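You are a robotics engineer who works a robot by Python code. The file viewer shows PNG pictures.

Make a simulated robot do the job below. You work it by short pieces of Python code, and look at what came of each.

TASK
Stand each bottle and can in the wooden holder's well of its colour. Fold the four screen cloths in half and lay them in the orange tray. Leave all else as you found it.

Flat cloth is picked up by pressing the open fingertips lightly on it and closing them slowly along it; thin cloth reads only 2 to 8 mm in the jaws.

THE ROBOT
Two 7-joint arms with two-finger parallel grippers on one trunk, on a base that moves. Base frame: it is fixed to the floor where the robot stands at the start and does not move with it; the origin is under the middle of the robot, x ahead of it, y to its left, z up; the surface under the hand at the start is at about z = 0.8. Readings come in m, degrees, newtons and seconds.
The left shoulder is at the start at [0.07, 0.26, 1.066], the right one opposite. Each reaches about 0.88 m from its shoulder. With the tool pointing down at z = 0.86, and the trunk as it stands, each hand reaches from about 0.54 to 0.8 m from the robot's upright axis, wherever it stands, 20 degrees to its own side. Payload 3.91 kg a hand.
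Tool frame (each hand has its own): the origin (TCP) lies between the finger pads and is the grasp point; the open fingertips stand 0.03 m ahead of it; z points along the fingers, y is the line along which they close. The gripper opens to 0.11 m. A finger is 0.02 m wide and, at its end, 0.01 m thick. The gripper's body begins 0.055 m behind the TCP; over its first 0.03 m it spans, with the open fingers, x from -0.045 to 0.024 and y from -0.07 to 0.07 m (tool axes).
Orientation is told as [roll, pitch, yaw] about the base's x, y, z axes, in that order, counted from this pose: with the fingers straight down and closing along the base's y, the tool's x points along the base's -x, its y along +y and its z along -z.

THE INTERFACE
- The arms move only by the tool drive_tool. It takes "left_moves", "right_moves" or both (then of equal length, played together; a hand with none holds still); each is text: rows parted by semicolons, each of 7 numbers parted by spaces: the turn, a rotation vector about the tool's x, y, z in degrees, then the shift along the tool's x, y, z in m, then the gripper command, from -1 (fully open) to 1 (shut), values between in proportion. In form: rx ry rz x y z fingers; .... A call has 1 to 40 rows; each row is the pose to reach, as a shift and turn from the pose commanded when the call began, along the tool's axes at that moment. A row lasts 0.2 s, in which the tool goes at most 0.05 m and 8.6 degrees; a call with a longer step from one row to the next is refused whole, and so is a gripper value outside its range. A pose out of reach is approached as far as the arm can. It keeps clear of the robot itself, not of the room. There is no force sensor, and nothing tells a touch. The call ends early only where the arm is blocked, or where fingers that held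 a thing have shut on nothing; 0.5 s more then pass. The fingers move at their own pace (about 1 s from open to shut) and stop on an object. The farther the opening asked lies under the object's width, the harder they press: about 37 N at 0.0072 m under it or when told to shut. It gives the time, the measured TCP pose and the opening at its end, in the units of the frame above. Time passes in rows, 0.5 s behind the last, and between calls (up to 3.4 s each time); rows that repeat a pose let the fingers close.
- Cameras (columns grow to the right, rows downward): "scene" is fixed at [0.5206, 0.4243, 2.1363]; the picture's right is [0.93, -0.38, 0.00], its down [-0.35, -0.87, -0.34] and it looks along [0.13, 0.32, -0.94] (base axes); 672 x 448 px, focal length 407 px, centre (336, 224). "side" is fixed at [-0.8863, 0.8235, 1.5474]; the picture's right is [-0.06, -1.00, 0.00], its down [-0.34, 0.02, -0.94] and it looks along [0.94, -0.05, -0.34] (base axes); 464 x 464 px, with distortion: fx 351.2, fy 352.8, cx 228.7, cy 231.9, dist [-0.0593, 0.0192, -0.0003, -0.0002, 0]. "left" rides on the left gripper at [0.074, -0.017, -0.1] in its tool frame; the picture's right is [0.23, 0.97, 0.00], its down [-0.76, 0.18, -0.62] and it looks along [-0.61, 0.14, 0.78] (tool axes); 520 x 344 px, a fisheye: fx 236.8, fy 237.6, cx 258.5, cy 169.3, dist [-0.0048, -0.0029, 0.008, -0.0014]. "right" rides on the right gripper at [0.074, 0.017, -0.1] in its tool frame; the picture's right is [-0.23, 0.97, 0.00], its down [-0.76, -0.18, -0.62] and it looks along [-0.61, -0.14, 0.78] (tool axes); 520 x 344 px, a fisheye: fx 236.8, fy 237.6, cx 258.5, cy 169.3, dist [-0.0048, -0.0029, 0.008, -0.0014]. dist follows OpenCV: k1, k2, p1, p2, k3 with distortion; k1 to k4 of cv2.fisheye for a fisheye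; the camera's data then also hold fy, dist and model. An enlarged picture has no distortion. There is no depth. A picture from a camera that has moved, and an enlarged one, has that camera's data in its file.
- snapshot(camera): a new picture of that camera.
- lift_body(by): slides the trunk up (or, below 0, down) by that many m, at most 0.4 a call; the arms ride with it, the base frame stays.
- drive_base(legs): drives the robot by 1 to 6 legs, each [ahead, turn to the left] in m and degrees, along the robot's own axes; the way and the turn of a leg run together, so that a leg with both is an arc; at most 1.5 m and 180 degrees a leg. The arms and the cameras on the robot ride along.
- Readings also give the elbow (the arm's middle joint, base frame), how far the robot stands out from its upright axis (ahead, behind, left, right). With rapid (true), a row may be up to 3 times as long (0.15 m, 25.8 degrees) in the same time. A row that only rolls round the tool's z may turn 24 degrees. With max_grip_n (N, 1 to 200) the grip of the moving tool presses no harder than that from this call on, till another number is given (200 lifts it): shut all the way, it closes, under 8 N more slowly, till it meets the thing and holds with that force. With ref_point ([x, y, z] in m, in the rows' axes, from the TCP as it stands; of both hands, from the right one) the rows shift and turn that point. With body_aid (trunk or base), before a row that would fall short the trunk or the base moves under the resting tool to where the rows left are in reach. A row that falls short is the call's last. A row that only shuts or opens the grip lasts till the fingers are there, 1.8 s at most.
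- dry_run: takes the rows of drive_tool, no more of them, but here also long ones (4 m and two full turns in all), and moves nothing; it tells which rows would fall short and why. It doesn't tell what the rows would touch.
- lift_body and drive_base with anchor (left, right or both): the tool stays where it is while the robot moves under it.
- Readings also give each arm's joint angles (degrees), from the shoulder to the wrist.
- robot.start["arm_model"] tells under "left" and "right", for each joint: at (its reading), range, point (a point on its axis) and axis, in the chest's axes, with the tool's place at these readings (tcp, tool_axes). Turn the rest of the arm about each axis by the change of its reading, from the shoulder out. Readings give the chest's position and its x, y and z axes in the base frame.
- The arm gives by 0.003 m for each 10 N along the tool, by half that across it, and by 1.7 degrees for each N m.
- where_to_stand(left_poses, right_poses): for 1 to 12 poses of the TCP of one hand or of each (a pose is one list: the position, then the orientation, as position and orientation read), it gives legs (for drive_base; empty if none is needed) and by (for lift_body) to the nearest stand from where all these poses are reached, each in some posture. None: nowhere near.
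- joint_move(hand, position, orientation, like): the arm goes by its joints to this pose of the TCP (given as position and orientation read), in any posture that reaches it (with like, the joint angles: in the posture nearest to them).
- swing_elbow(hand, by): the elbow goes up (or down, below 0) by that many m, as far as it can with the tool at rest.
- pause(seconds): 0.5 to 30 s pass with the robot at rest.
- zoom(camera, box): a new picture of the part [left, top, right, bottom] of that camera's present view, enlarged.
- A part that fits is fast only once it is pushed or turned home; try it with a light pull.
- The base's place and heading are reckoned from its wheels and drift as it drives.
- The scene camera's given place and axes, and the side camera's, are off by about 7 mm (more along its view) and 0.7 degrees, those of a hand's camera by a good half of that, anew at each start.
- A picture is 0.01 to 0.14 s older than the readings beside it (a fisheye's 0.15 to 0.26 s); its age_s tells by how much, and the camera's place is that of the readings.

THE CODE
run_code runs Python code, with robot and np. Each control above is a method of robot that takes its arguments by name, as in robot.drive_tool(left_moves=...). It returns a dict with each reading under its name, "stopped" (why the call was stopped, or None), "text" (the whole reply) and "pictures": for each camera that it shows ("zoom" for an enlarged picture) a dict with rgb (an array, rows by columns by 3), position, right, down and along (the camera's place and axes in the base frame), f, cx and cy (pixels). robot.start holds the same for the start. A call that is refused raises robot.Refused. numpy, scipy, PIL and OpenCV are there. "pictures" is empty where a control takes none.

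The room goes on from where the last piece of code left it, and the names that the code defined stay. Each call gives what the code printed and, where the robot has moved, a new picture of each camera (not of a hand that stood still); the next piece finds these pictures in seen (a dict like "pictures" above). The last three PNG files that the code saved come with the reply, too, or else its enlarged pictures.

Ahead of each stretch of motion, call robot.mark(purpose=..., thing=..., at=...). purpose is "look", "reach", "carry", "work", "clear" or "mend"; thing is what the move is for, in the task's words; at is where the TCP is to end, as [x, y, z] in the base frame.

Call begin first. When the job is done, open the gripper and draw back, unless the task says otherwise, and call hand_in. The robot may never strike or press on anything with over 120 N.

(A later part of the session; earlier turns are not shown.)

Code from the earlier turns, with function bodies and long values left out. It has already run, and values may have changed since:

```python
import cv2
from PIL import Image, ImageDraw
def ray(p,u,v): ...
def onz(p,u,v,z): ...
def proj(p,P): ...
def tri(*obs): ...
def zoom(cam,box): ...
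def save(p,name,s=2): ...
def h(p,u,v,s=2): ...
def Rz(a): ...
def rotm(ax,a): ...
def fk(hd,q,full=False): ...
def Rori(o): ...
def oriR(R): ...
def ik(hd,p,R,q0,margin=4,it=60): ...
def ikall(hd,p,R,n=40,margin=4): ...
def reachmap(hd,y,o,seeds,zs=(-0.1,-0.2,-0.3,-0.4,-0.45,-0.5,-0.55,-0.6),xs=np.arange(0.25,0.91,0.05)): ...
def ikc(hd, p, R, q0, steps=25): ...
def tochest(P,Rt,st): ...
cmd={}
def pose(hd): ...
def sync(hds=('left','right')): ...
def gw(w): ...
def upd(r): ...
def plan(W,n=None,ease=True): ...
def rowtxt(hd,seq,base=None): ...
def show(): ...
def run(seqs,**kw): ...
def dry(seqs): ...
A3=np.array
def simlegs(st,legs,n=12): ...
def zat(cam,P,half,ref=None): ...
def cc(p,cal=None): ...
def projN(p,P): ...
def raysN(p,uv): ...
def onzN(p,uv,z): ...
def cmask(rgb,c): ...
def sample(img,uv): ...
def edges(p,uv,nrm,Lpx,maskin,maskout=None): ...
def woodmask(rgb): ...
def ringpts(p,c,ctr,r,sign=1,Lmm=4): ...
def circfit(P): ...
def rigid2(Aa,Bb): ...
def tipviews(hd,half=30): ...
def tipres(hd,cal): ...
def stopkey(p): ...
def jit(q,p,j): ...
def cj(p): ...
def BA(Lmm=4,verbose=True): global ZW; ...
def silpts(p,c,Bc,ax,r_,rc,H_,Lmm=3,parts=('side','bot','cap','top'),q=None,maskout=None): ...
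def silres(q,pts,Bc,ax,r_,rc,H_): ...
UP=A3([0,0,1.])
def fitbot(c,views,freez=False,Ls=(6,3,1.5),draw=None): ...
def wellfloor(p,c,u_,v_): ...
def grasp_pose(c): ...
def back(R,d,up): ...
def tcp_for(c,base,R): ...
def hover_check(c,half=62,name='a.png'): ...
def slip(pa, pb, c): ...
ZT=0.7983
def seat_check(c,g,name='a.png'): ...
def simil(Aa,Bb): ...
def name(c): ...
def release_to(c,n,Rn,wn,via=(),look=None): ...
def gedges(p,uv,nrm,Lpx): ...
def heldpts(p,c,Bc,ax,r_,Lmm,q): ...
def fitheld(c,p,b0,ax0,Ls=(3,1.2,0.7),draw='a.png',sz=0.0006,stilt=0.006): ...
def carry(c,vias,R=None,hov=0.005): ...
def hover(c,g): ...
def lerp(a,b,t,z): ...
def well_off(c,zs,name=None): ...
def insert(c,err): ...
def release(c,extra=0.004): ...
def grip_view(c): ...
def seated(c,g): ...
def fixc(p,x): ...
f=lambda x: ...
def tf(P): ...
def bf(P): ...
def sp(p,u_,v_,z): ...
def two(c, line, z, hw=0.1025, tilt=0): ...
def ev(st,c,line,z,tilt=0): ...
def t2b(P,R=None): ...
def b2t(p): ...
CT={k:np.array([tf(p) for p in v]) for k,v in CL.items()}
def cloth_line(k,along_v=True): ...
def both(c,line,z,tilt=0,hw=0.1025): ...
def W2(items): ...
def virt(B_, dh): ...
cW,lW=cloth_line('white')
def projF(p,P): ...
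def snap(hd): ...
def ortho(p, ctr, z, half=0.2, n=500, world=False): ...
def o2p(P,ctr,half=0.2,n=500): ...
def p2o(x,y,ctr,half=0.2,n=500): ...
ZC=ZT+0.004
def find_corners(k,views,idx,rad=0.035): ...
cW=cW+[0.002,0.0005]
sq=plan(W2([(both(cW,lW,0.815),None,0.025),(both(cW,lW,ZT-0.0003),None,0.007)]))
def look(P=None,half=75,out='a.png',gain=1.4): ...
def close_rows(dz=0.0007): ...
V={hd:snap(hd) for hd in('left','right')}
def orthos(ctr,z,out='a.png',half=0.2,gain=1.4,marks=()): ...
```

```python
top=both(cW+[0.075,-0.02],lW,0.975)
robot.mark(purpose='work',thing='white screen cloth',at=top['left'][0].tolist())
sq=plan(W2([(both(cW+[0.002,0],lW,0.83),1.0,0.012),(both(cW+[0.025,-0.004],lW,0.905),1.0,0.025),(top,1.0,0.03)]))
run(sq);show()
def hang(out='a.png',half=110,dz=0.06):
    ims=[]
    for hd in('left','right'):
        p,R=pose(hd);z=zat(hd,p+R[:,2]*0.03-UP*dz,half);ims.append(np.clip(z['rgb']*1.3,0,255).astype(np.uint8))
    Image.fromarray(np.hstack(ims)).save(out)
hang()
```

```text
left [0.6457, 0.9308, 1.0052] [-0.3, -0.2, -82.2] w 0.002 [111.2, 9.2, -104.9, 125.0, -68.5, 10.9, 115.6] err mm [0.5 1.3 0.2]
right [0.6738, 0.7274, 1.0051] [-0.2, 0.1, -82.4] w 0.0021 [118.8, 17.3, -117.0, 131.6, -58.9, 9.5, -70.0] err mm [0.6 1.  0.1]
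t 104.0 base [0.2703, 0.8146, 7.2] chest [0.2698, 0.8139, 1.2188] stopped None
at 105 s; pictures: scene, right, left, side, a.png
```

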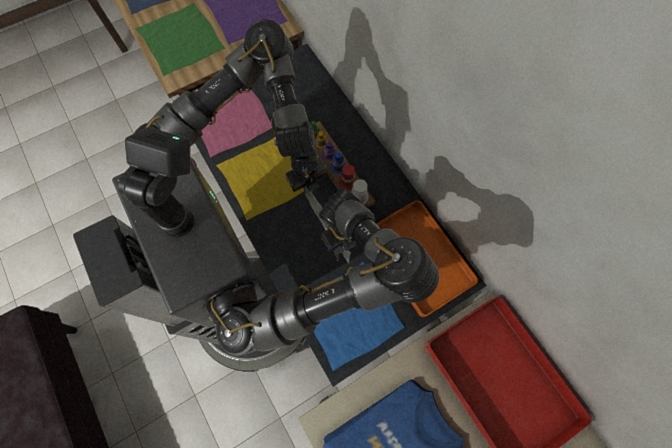

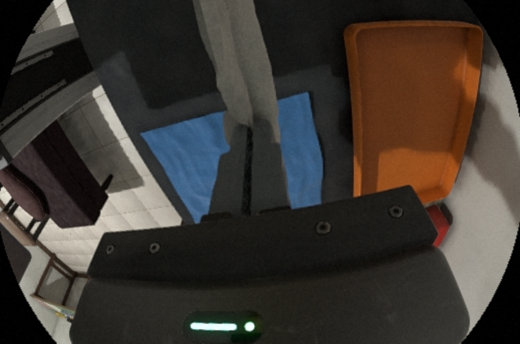

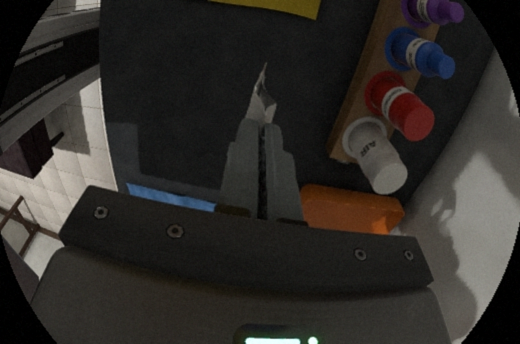

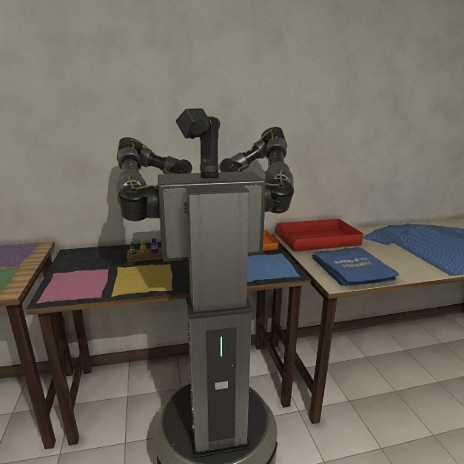

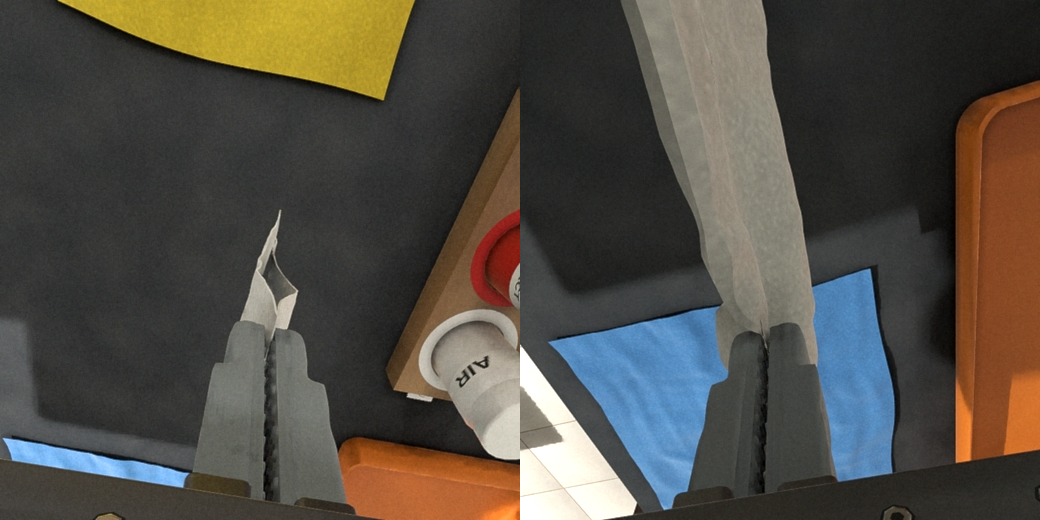

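```python
save(zoom('scene',[270,160,390,280]),'b.png',1)
robot.mark(purpose='carry',thing='white screen cloth',at=both((0.955,0.478),90,0.812,35)['left'][0].tolist())
r=upd(robot.drive_base(legs=[[0,-22.5]]));sync();print(r['text'][-200:]);show()
V={hd:snap(hd) for hd in('left','right')}
TRAY=[(1.113,0.648),(0.889,0.648),(0.889,0.309),(1.113,0.309)]
orthos((0.95,0.55),ZT+0.04,half=0.3,marks=TRAY)
```

```text
eading: [0.2689, 0.8162, -15.0]
stands out: [0.5, 0.28, 0.36, 0.43]
chest position: [0.2696, 0.8129, 1.2188]
chest axes: [[0.9654, -0.2606, -0.0001], [0.2606, 0.9654, 0.0007], [-0.0001, -0.0007, 1.0]]
left [0.6607, 0.7779, 1.0044] [0.0, 0.0, -104.6] w 0.002 [111.1, 8.9, -104.9, 125.3, -68.6, 10.6, 116.1] err mm [0. 0. 0.]
right [0.6097, 0.5789, 1.0043] [-0.1, 0.2, -104.7] w 0.0021 [118.7, 17.3, -117.0, 131.7, -58.9, 9.4, -70.0] err mm [0. 0. 0.]
t 107.2 base [0.2689, 0.8162, -15.0] chest [0.2696, 0.8129, 1.2188] stopped None
at 108 s; pictures: scene, right, left, side, b.png, a.png
```

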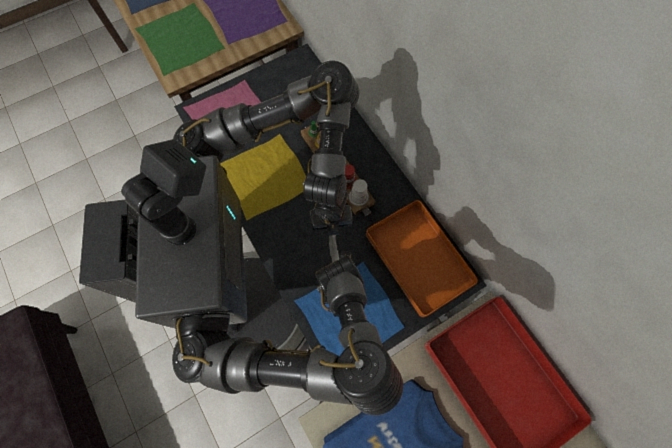

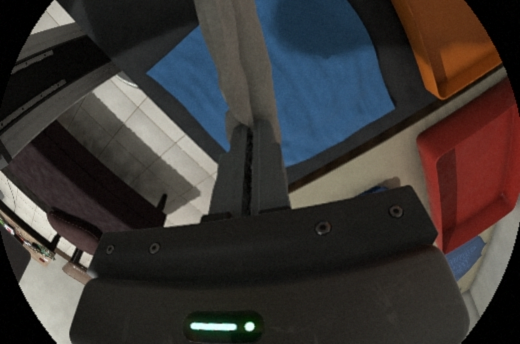

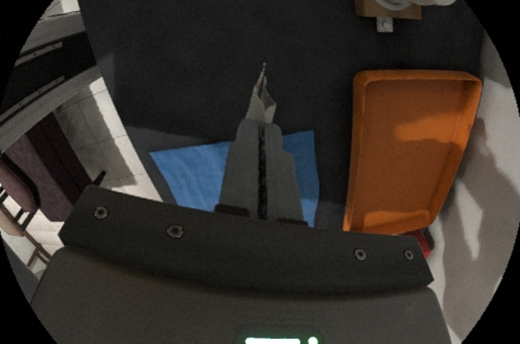

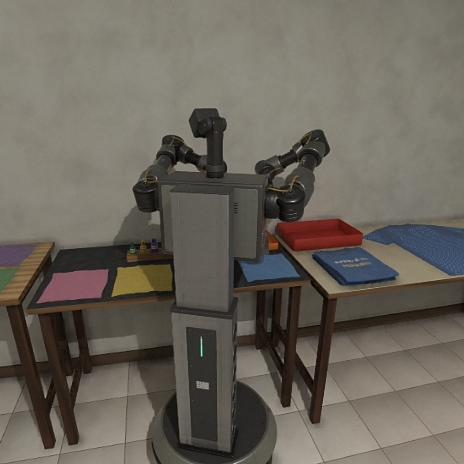

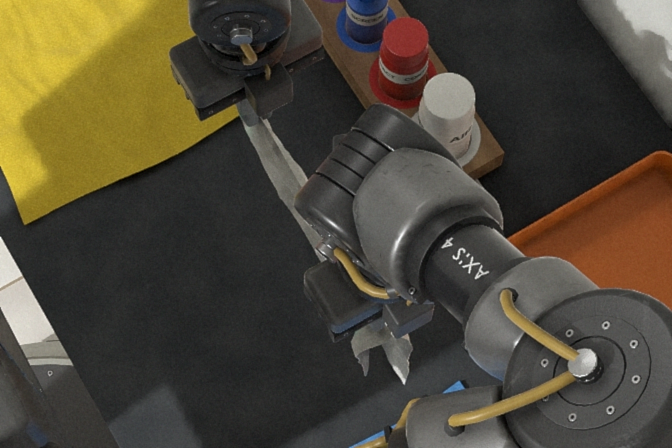

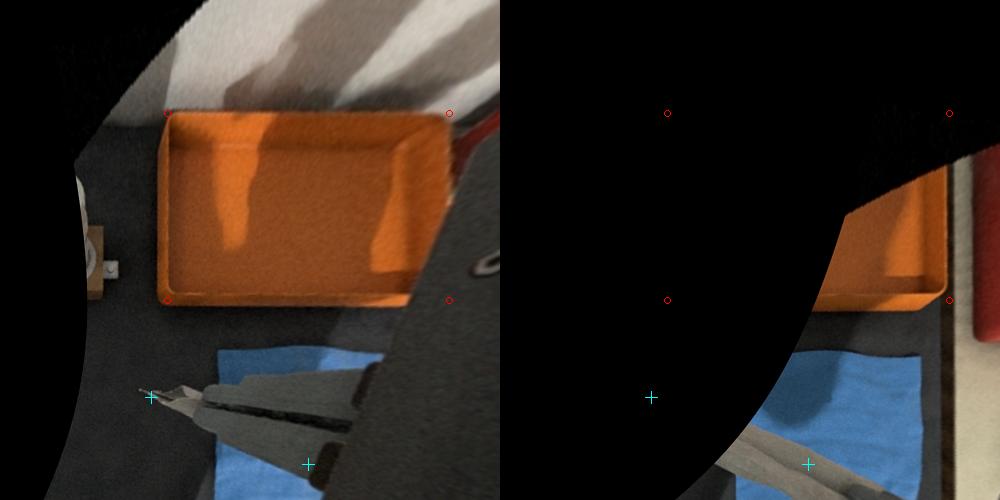

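```python
def cur_two():
    pts=[b2t(cmd[hd][0]+cmd[hd][1][:,2]*0.03) for hd in('left','right')];d=pts[0]-pts[1]
    return (pts[0]+pts[1])[:2]/2,np.degrees(np.arctan2(d[1],d[0]))%360,pts[0][2],np.linalg.norm(d)/2
print(cur_two())
def lay_plan(vt,dz=0.0,du=0.0,line=90,hw=0.1025):
    c0,l0,z0,_=cur_two();far=A3([1.072+du,vt]);mid=c0+(far-c0)*0.55
    B=lambda u_,z,t:both((u_+du,vt),line,z+dz,t,hw)
    a=plan(W2([(both(mid,l0+(line-l0)*0.7,0.978,10,hw),1.0,0.035),(B(1.045,0.965,19),1.0,0.03),(B(1.072,0.935,22),1.0,0.016),(B(1.058,0.903,24),1.0,0.014),(B(1.015,0.864,29),1.0,0.018),(B(0.978,0.832,33),1.0,0.018),(B(0.958,0.817,35),1.0,0.012)]))
    return a
sq=lay_plan(0.48);t=dry(sq);print(len(sq['left']),t)
if 'every' in t:
    run(sq);show();hang(dz=0.0,half=125)
```

```text
(array([0.7317, 0.5731]), np.float64(66.79364672165627), np.float64(0.9743999999999999), np.float64(0.102663134646728))
27 every row is in reach
left [0.8406, 0.7202, 0.8417] [34.7, -0.1, -81.4] w 0.002 [91.9, -8.7, -127.7, 85.2, -69.7, -25.4, 121.9] err mm [0.2 0.4 0.1]
right [0.8723, 0.5176, 0.8413] [34.7, 0.0, -81.4] w 0.0021 [90.5, 19.1, -126.6, 85.7, -27.7, -20.4, -140.4] err mm [ 0.5  0.4 -0.3]
t 113.4 base [0.2689, 0.8162, -15.0] chest [0.27, 0.8135, 1.2177] stopped None
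at 113 s; pictures: scene, right, left, side, a.png
```

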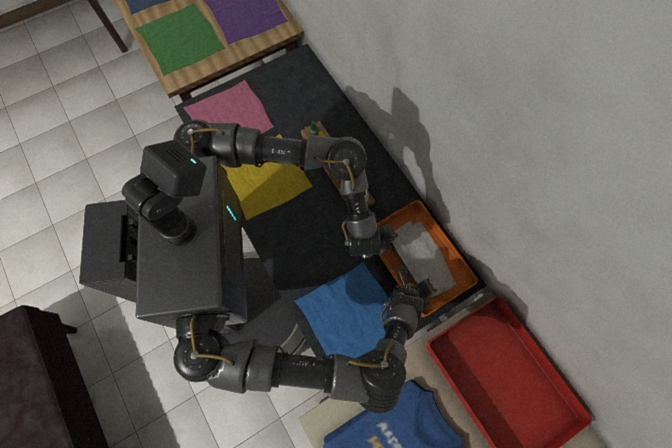

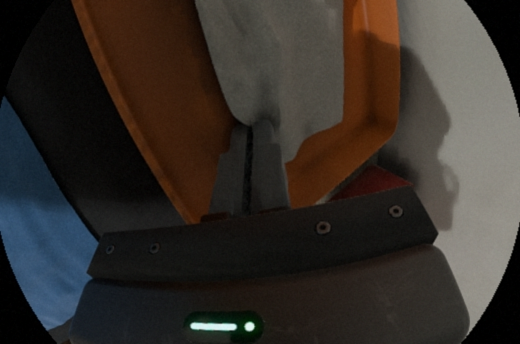

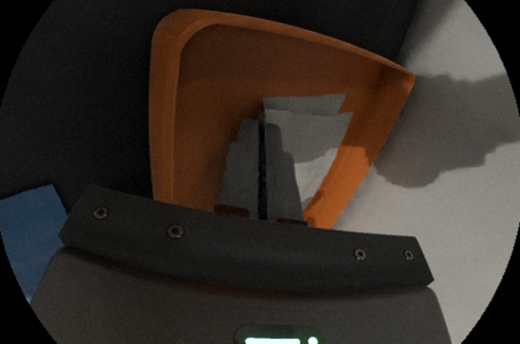

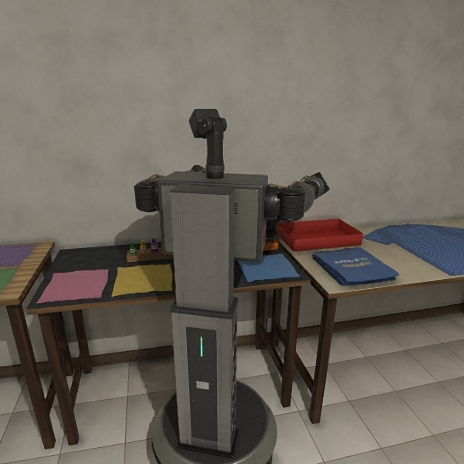

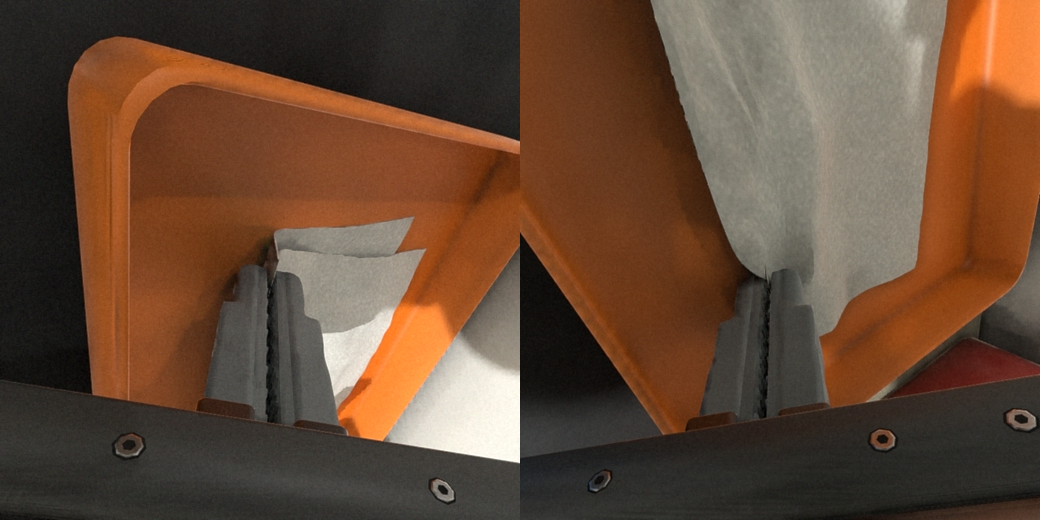

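```python
def trayshot(out='b.png',z=0.808):
    p=zoom('scene',[362,195,486,322]);o=ortho(p,(1.003,0.48),z,half=0.19,n=760,world=True);Image.fromarray(np.clip(o*1.35,0,255).astype(np.uint8)).save(out);return p
trayshot();V={hd:snap(hd) for hd in('left','right')};orthos((1.003,0.48),0.807,half=0.19)
```

```text
at 113 s; pictures: b.png, a.png
```

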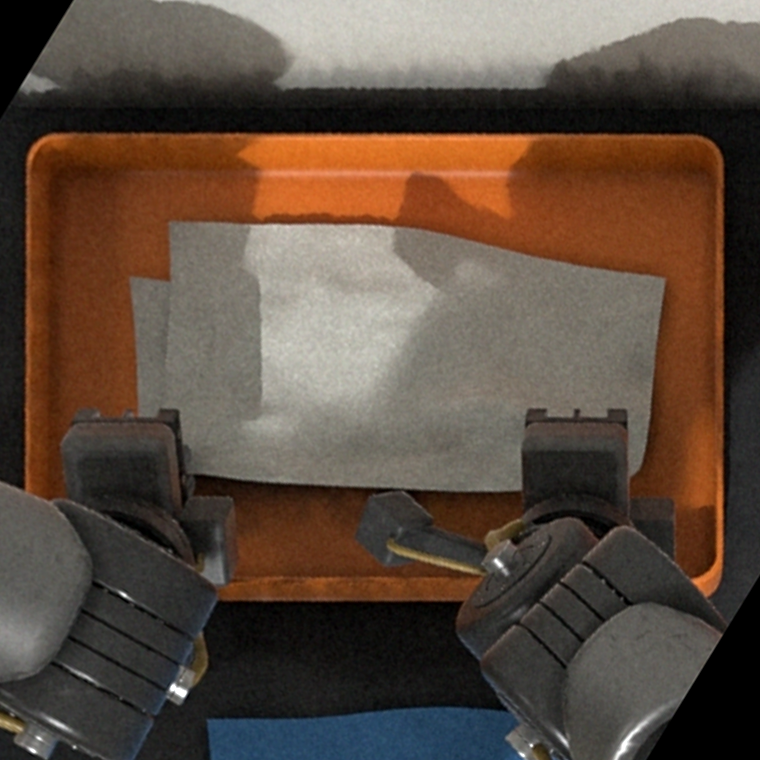

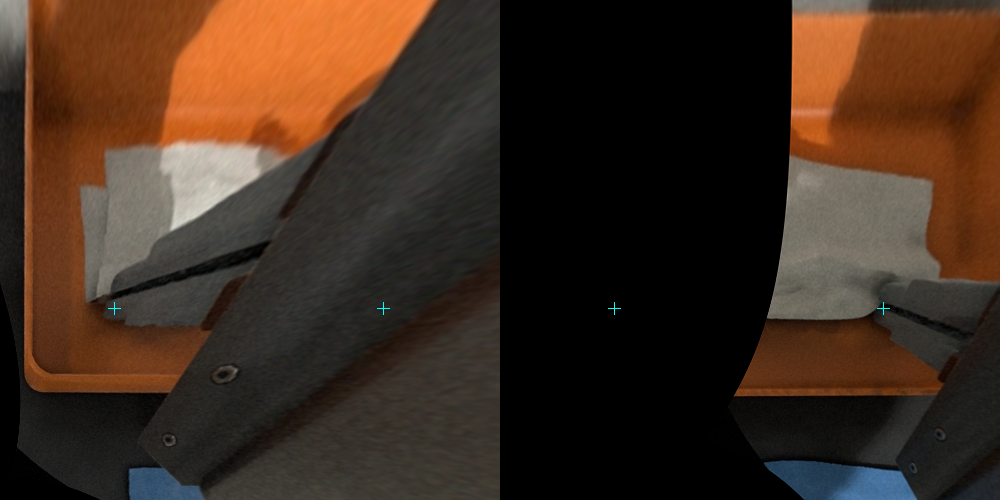

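```python
sq=plan(W2([(both((0.938,0.48),90,0.8145,25),1.0,0.006)]));t=dry(sq);print(len(sq['left']),t)
run(sq);show();trayshot();hang(dz=0.0,half=90)
```

```text
5 every row is in reach
left [0.8251, 0.7183, 0.8418] [25.1, 0.0, -81.4] w 0.002 [92.3, -5.2, -123.7, 85.8, -67.3, -18.0, 116.7] err mm [0.  0.8 0.1]
right [0.8565, 0.5154, 0.8414] [24.9, 0.0, -81.4] w 0.0021 [92.6, 16.7, -126.1, 83.3, -37.0, -11.0, -136.8] err mm [-0.   0.5 -0.3]
t 114.7 base [0.2689, 0.8162, -15.0] chest [0.2701, 0.8138, 1.2177] stopped None
at 115 s; pictures: scene, right, left, side, b.png, a.png
```

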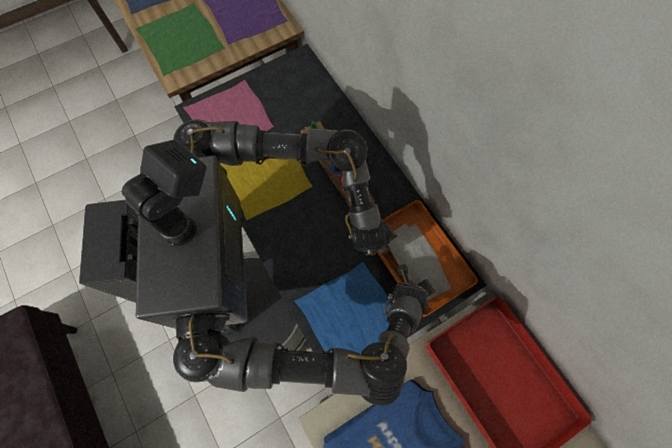

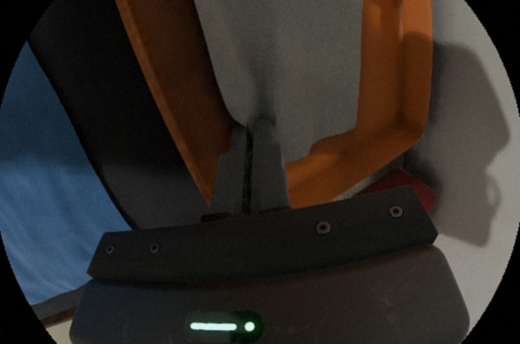

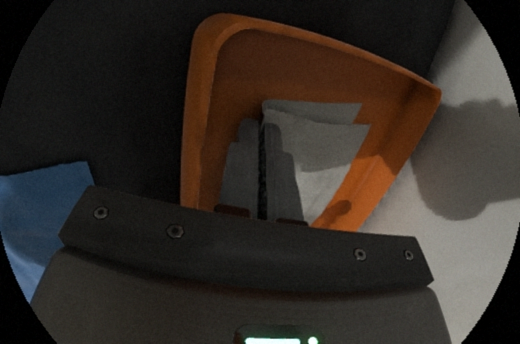

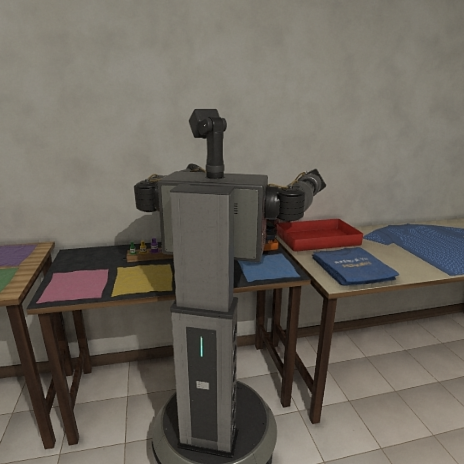

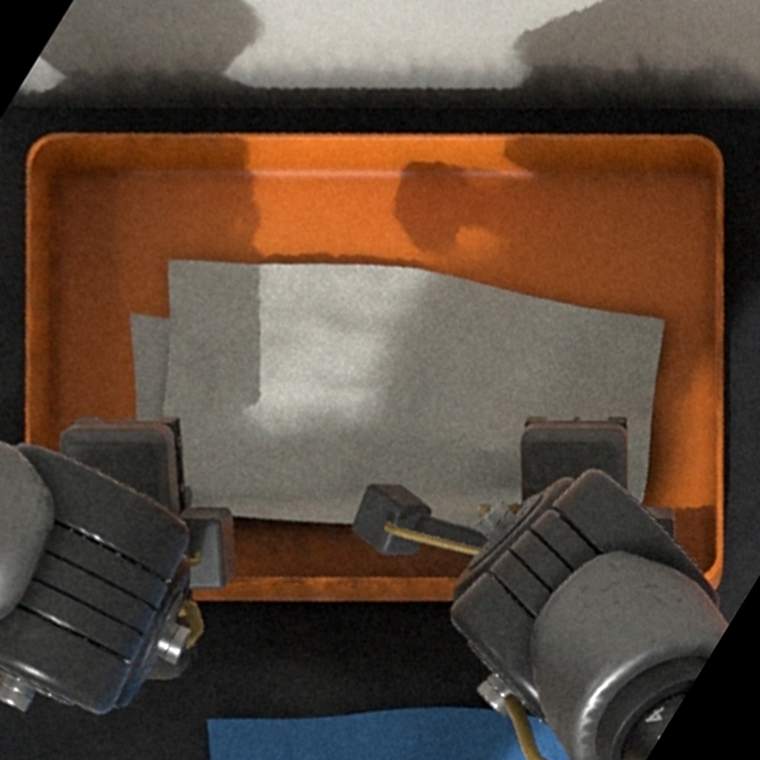

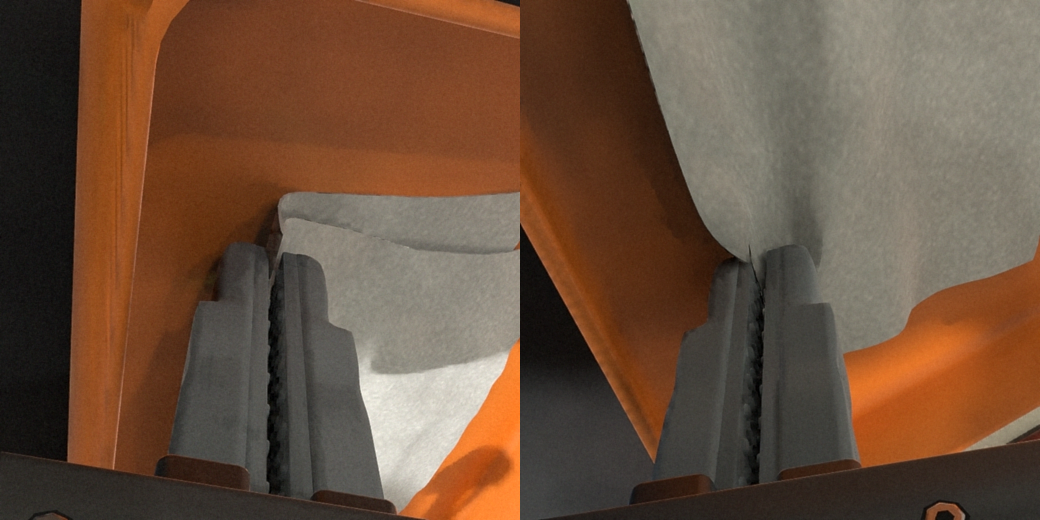

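```python
def let_go(thing,c,line,z,tilt,w=0.018):
    s,co=np.sin(np.radians(tilt)),np.cos(np.radians(tilt));c=A3(c);n=A3([np.sin(np.radians(line)),-np.cos(np.radians(line))])
    Bs=[both(c,line,z+0.001,tilt),both(c-n*0.008*s,line,z+0.001+0.008*co,tilt),both(c-n*0.024*s,line,z+0.024*co,tilt),both(c-n*0.045*s,line,z+0.045*co,tilt),both(c-n*0.06*s,line,z+0.07*co,tilt)]
    robot.mark(purpose='clear',thing=thing,at=Bs[-1]['left'][0].tolist())
    sq={hd:[(*cmd[hd],gw(w))]+[(*B_[hd],gw(w)) for B_ in Bs[1:]] for hd in('left','right')}
    run(sq);show()
let_go('white screen cloth',(0.938,0.48),90,0.8145,25)
trayshot();V={hd:snap(hd) for hd in('left','right')};orthos((1.003,0.48),0.807,half=0.19)
```

```text
left [0.7999, 0.7144, 0.9053] [25.1, 0.0, -81.4] w 0.0181 [100.8, -5.9, -120.7, 95.5, -71.6, -12.9, 125.0] err mm [-0.1  0.8  0.2]
right [0.8307, 0.5113, 0.9057] [24.9, 0.0, -81.4] w 0.0181 [100.5, 21.1, -124.1, 94.9, -42.8, -11.6, -131.5] err mm [-0.8  0.3  0.6]
t 117.1 base [0.2689, 0.8162, -15.0] chest [0.2694, 0.8135, 1.2168] stopped None
at 117 s; pictures: scene, right, left, side, b.png, a.png
```

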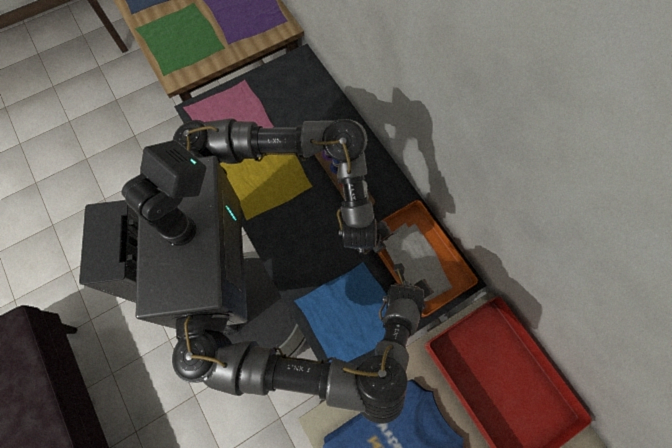

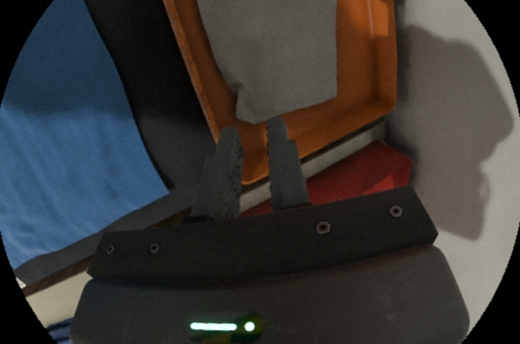

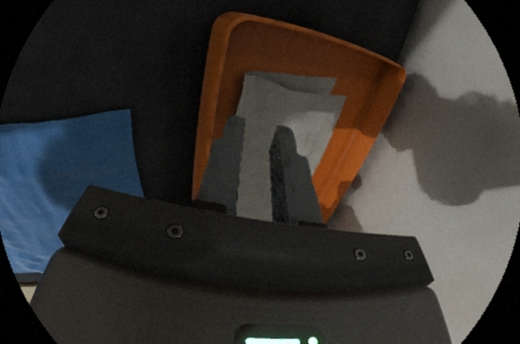

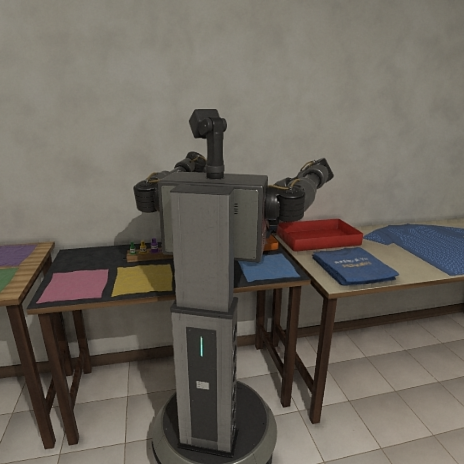

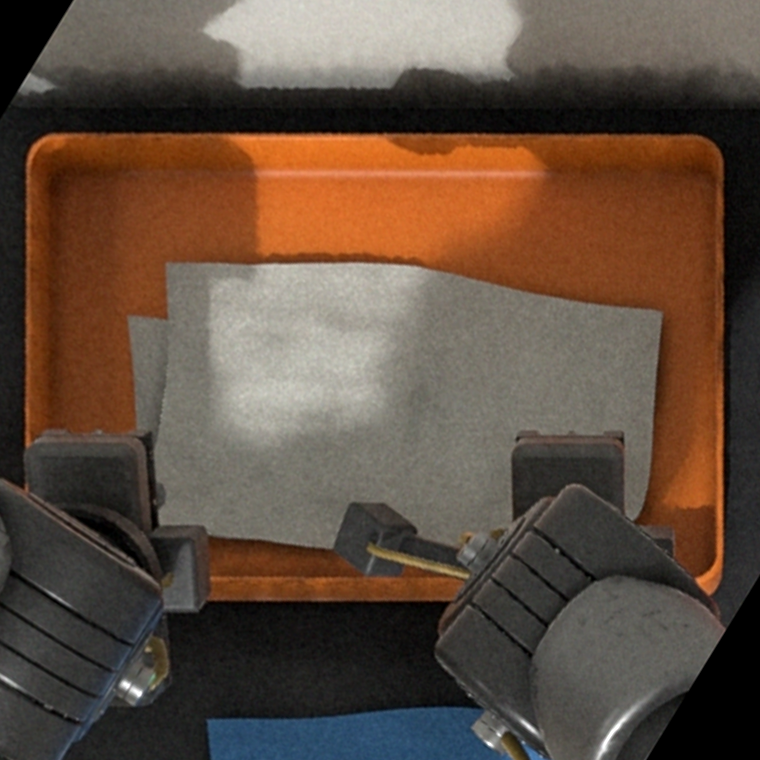

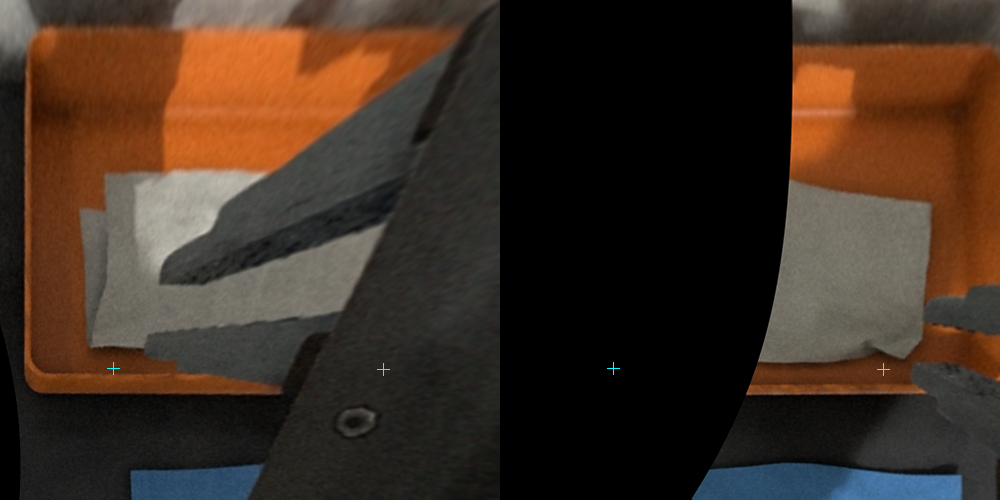

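```python
def one(u_,v_,z,tilt=0,line=90):
    (a,Ra),_=two((u_,v_),line,z,0,tilt);return t2b(a,Ra)
robot.mark(purpose='mend',thing='white screen cloth',at=one(0.956,0.578,0.804)[0].tolist())
sq=plan({'left':[(*one(0.95,0.579,0.835,4),gw(0.004),0.025),(*one(0.956,0.578,0.812,0),gw(0.004),0.012),(*one(0.956,0.578,0.8035,0),gw(0.004),0.005)]});t=dry(sq);print(len(sq['left']),t)
if 'every' in t: run(sq);show()
p,R=pose('left');save(zat('left',p+R[:,2]*0.03,70),'a.png',1)
```

```text
9 every row is in reach
left [0.8563, 0.7186, 0.8356] [0.2, 0.2, -81.2] w 0.0038 [90.3, -1.7, -121.8, 63.6, -61.2, 13.6, 92.7] err mm [0.2 0.9 2.1]
right [0.8306, 0.5115, 0.9056] [24.9, 0.0, -81.4] w 0.0181 [100.5, 21.1, -124.1, 94.9, -42.8, -11.6, -131.5] err mm [-0.9  0.5  0.5]
t 119.0 base [0.2689, 0.8162, -15.0] chest [0.2691, 0.8136, 1.2169] stopped None
at 119 s; pictures: scene, left, side, a.png
```

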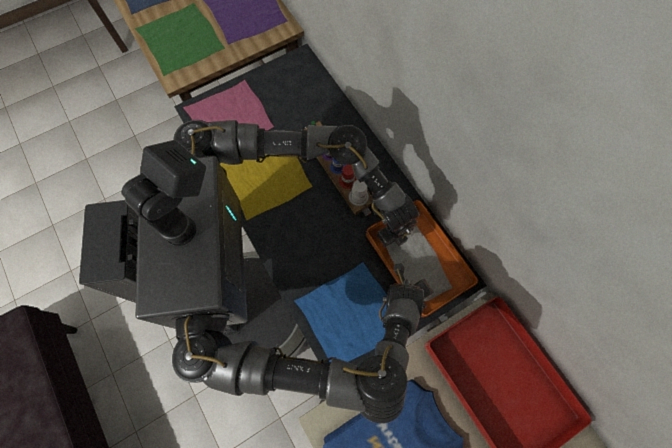

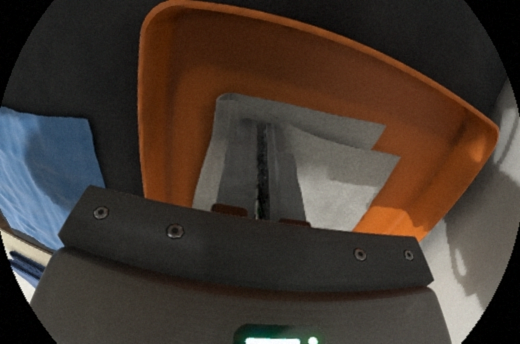

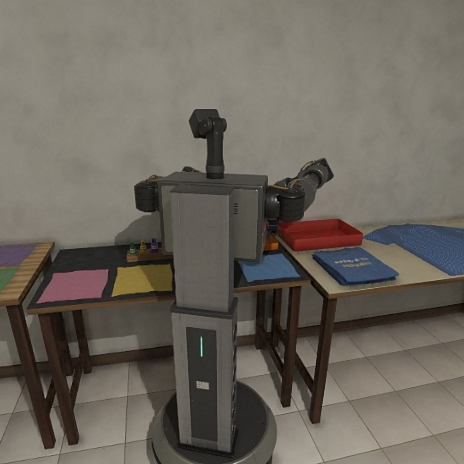

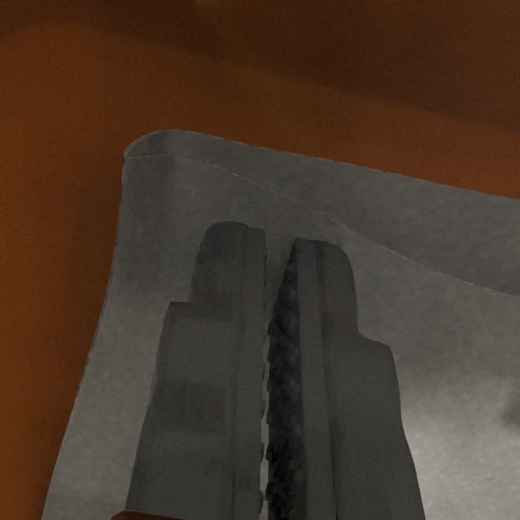

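```python
V0=snap('left')
run({'left':[(*one(0.956-d,0.578+0.12*d,0.8047),gw(0.004)) for d in(0.002,0.006,0.01,0.013)]});show()
V1=snap('left')
Image.fromarray(np.hstack([np.clip(ortho(v_,(1.0,0.57),0.807,0.1)*1.6,0,255).astype(np.uint8) for v_ in(V0,V1)])).save('a.png')
```

```text
left [0.8438, 0.7174, 0.8357] [0.3, 0.1, -81.2] w 0.0038 [90.4, -1.0, -120.6, 67.3, -61.6, 11.4, 95.0] err mm [0.8 0.1 1. ]
right [0.831, 0.5114, 0.9053] [24.9, 0.0, -81.4] w 0.0181 [100.5, 21.1, -124.1, 94.9, -42.8, -11.6, -131.5] err mm [-0.5  0.4  0.2]
t 120.3 base [0.2689, 0.8162, -15.0] chest [0.2698, 0.8136, 1.2168] stopped None
at 120 s; pictures: scene, left, side, a.png
```

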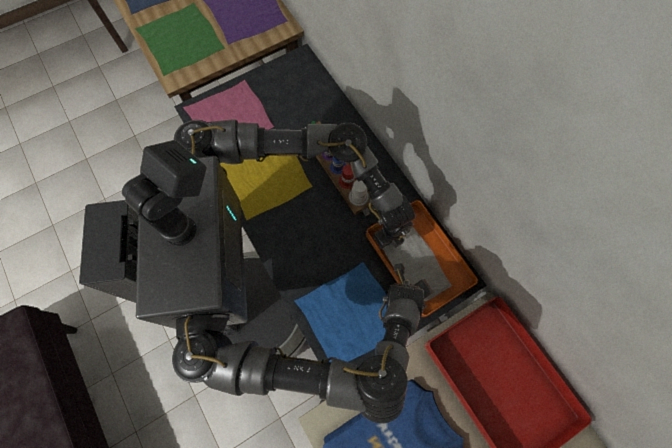

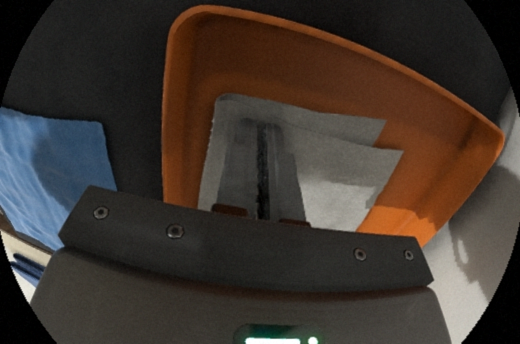

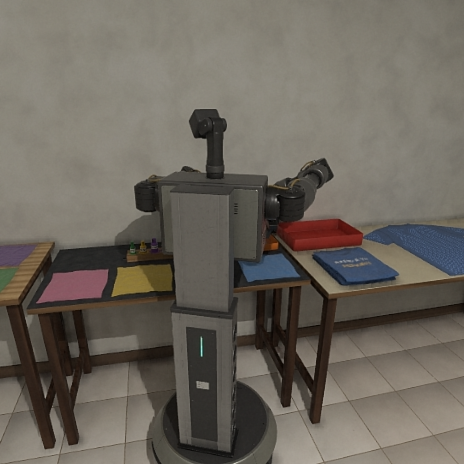

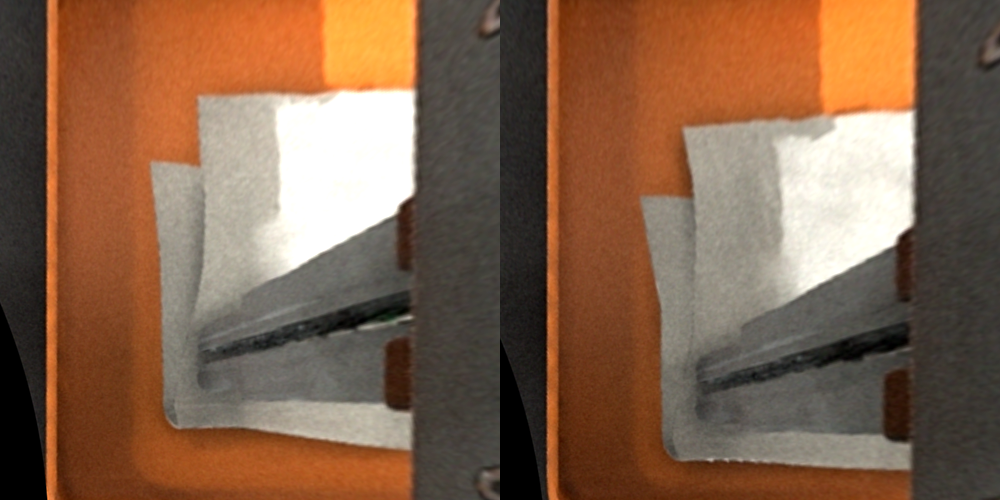

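```python
cB,lB=cloth_line('blue');print(cB,lB)
rest=[both(cB+[0.008,0],lB,0.87),both(cB,lB,0.80),both(cB+[0.01,0],lB,0.86),both(cB+[0.04,0.005],lB,0.92),both(cB+[0.1,0.02],lB,0.975,5),both((0.92,0.48),90,0.975,10),both((1.07,0.48),90,0.935,22),both((0.95,0.48),90,0.82,35)]
sq={'left':[(*one(0.94,0.58,0.87),0)]+[(*B_['left'],0) for B_ in rest],'right':[(*cmd['right'],0)]+[(*B_['right'],0) for B_ in rest]}
print(dry(sq))
for z in(0.8,0.87): print(ev((0.392,0.7635,-23.8,1.217),cB,lB,z))
trayshot()
```

```text
[0.7015 0.4451] 89.15358392028881
every row is in reach
(7.592076161094425, ' | [  89  -15 -115   96  -65   -4  134] e=0.000 m=8 | [  93   35 -122  112  -60   -9 -129] e=0.000 m=24')
(8.234500698999554, ' | [  99  -15 -112  102  -65    4  139] e=0.000 m=8 | [ 104   35 -124  118  -62   -2 -124] e=0.000 m=22')
at 120 s; pictures: scene, side, b.png
```

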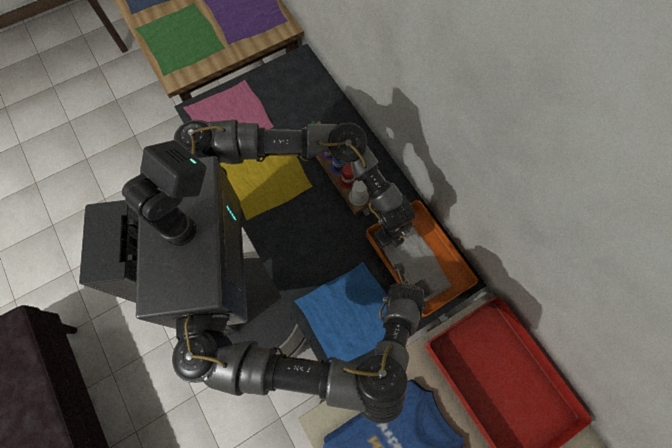

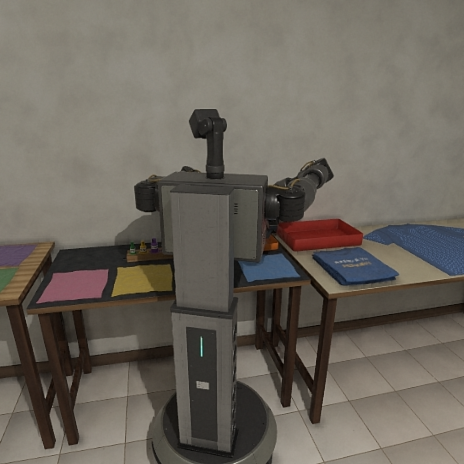

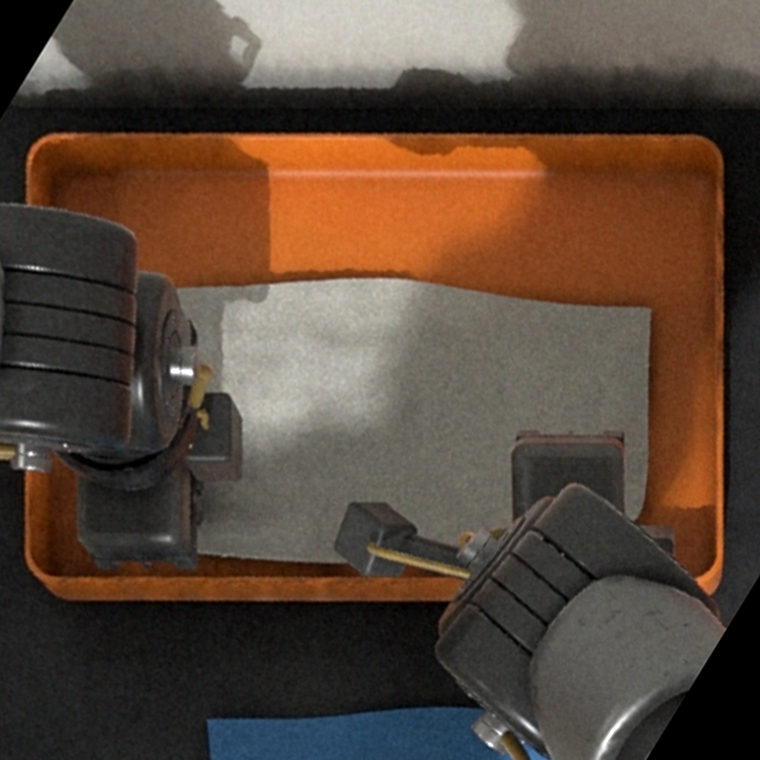

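```python
W0=0.036
robot.mark(purpose='reach',thing='blue screen cloth',at=both(cB,lB,ZT)['left'][0].tolist())
hv=both(cB+[0.008,0],lB,0.862)
sq=plan({'left':[(*one(0.942,0.58,0.835),gw(0.004),0.018),(*one(0.905,0.575,0.882),gw(0.02),0.035),(*hv['left'],gw(W0),0.04)],
         'right':[(cmd['right'][0]+UP*0.002,cmd['right'][1],None,0.04),(*one(0.875,0.372,0.886,19),gw(0.024),0.04),(*hv['right'],gw(W0),0.04)]})
print(len(sq['left']),dry(sq));run(sq);show()
def find_corners(k,views,idx,pred=None):
    pred=CT[k] if pred is None else pred
    ctr=CT[k].mean(0)[:2];out={};ims=[];yy,xx=np.mgrid[:500,:500]
    for hd in('left','right'):
        o=ortho(views[hd],ctr,ZC);g_=cv2.GaussianBlur(o,(5,5),0);im=Image.fromarray(np.clip(o*1.4,0,255).astype(np.uint8));d=ImageDraw.Draw(im)
        hsv=cv2.cvtColor(g_,cv2.COLOR_RGB2HSV).astype(int);Hh,Ss,Vv=hsv[...,0],hsv[...,1],hsv[...,2]
        m0={'blue':(Hh>95)&(Hh<115)&(Ss>85)&(Vv>45),'yellow':(Hh>18)&(Hh<34)&(Ss>120)&(Vv>45),'pink':((Hh>155)|(Hh<2))&(Ss>55)&(Vv>55)}[k]
        for i in idx[hd]:
            c=pred[i][:2];dr=(CT[k][i][:2]-ctr);dr=dr/np.linalg.norm(dr);cx_,cy_=o2p(c,ctr);ix,iy=o2p(c-0.03*dr,ctr)
            m=(m0&(np.hypot(xx-cx_,yy-cy_)<0.04/0.0008)).astype(np.uint8);n_,lab,st_,_=cv2.connectedComponentsWithStats(m)
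            if n_<2: continue
            m=lab==1+np.argmax(st_[1:,4])
            sc_=np.where(m,-(yy*dr[0]+xx*dr[1]),-1e9);j=np.unravel_index(np.argmax(sc_),sc_.shape);P=p2o(j[1],j[0],ctr)+0.0005*dr
            out[i]=P;d.ellipse([cx_-3,cy_-3,cx_+3,cy_+3],outline='red');d.ellipse([j[1]-2,j[0]-2,j[1]+2,j[0]+2],fill='lime')
        for h2 in('left','right'):
            x,y=o2p(b2t(pose(h2)[0]),ctr);d.line([x-6,y,x+6,y],fill='cyan');d.line([x,y-6,x,y+6],fill='cyan')
        ims.append(np.array(im))
    Image.fromarray(np.hstack(ims)).save('a.png')
    for i in sorted(out): print(i,out[i],'vs',pred[i][:2],'mm',np.round((out[i]-pred[i][:2])*1e3,1))
    return out
V={hd:snap(hd) for hd in('left','right')};co=find_corners('blue',V,{'left':(0,1),'right':(2,3)});trayshot()
```

```text
11 every row is in reach
left [0.6188, 0.6507, 0.8919] [-0.1, 0.0, -82.1] w 0.0358 [94.6, -12.7, -108.3, 100.4, -70.1, 1.0, 135.5] err mm [ 0.1  0.6 -0.1]
right [0.6468, 0.4474, 0.8927] [0.0, 0.1, -82.0] w 0.0365 [103.4, 33.4, -125.6, 116.0, -59.9, -1.6, -124.5] err mm [-0.3  0.3  0.7]
t 123.7 base [0.2689, 0.8162, -15.0] chest [0.2699, 0.8135, 1.2184] stopped None
0 [0.5725 0.5765] vs [0.5721 0.575 ] mm [0.4 1.5]
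1 [0.8369 0.5669] vs [0.8346 0.5672] mm [ 2.3 -0.3]
2 [0.8321 0.3185] vs [0.8317 0.3148] mm [0.4 3.7]
3 [0.5669 0.325 ] vs [0.5675 0.3236] mm [-0.7  1.4]
at 124 s; pictures: scene, right, left, side, a.png, b.png
```

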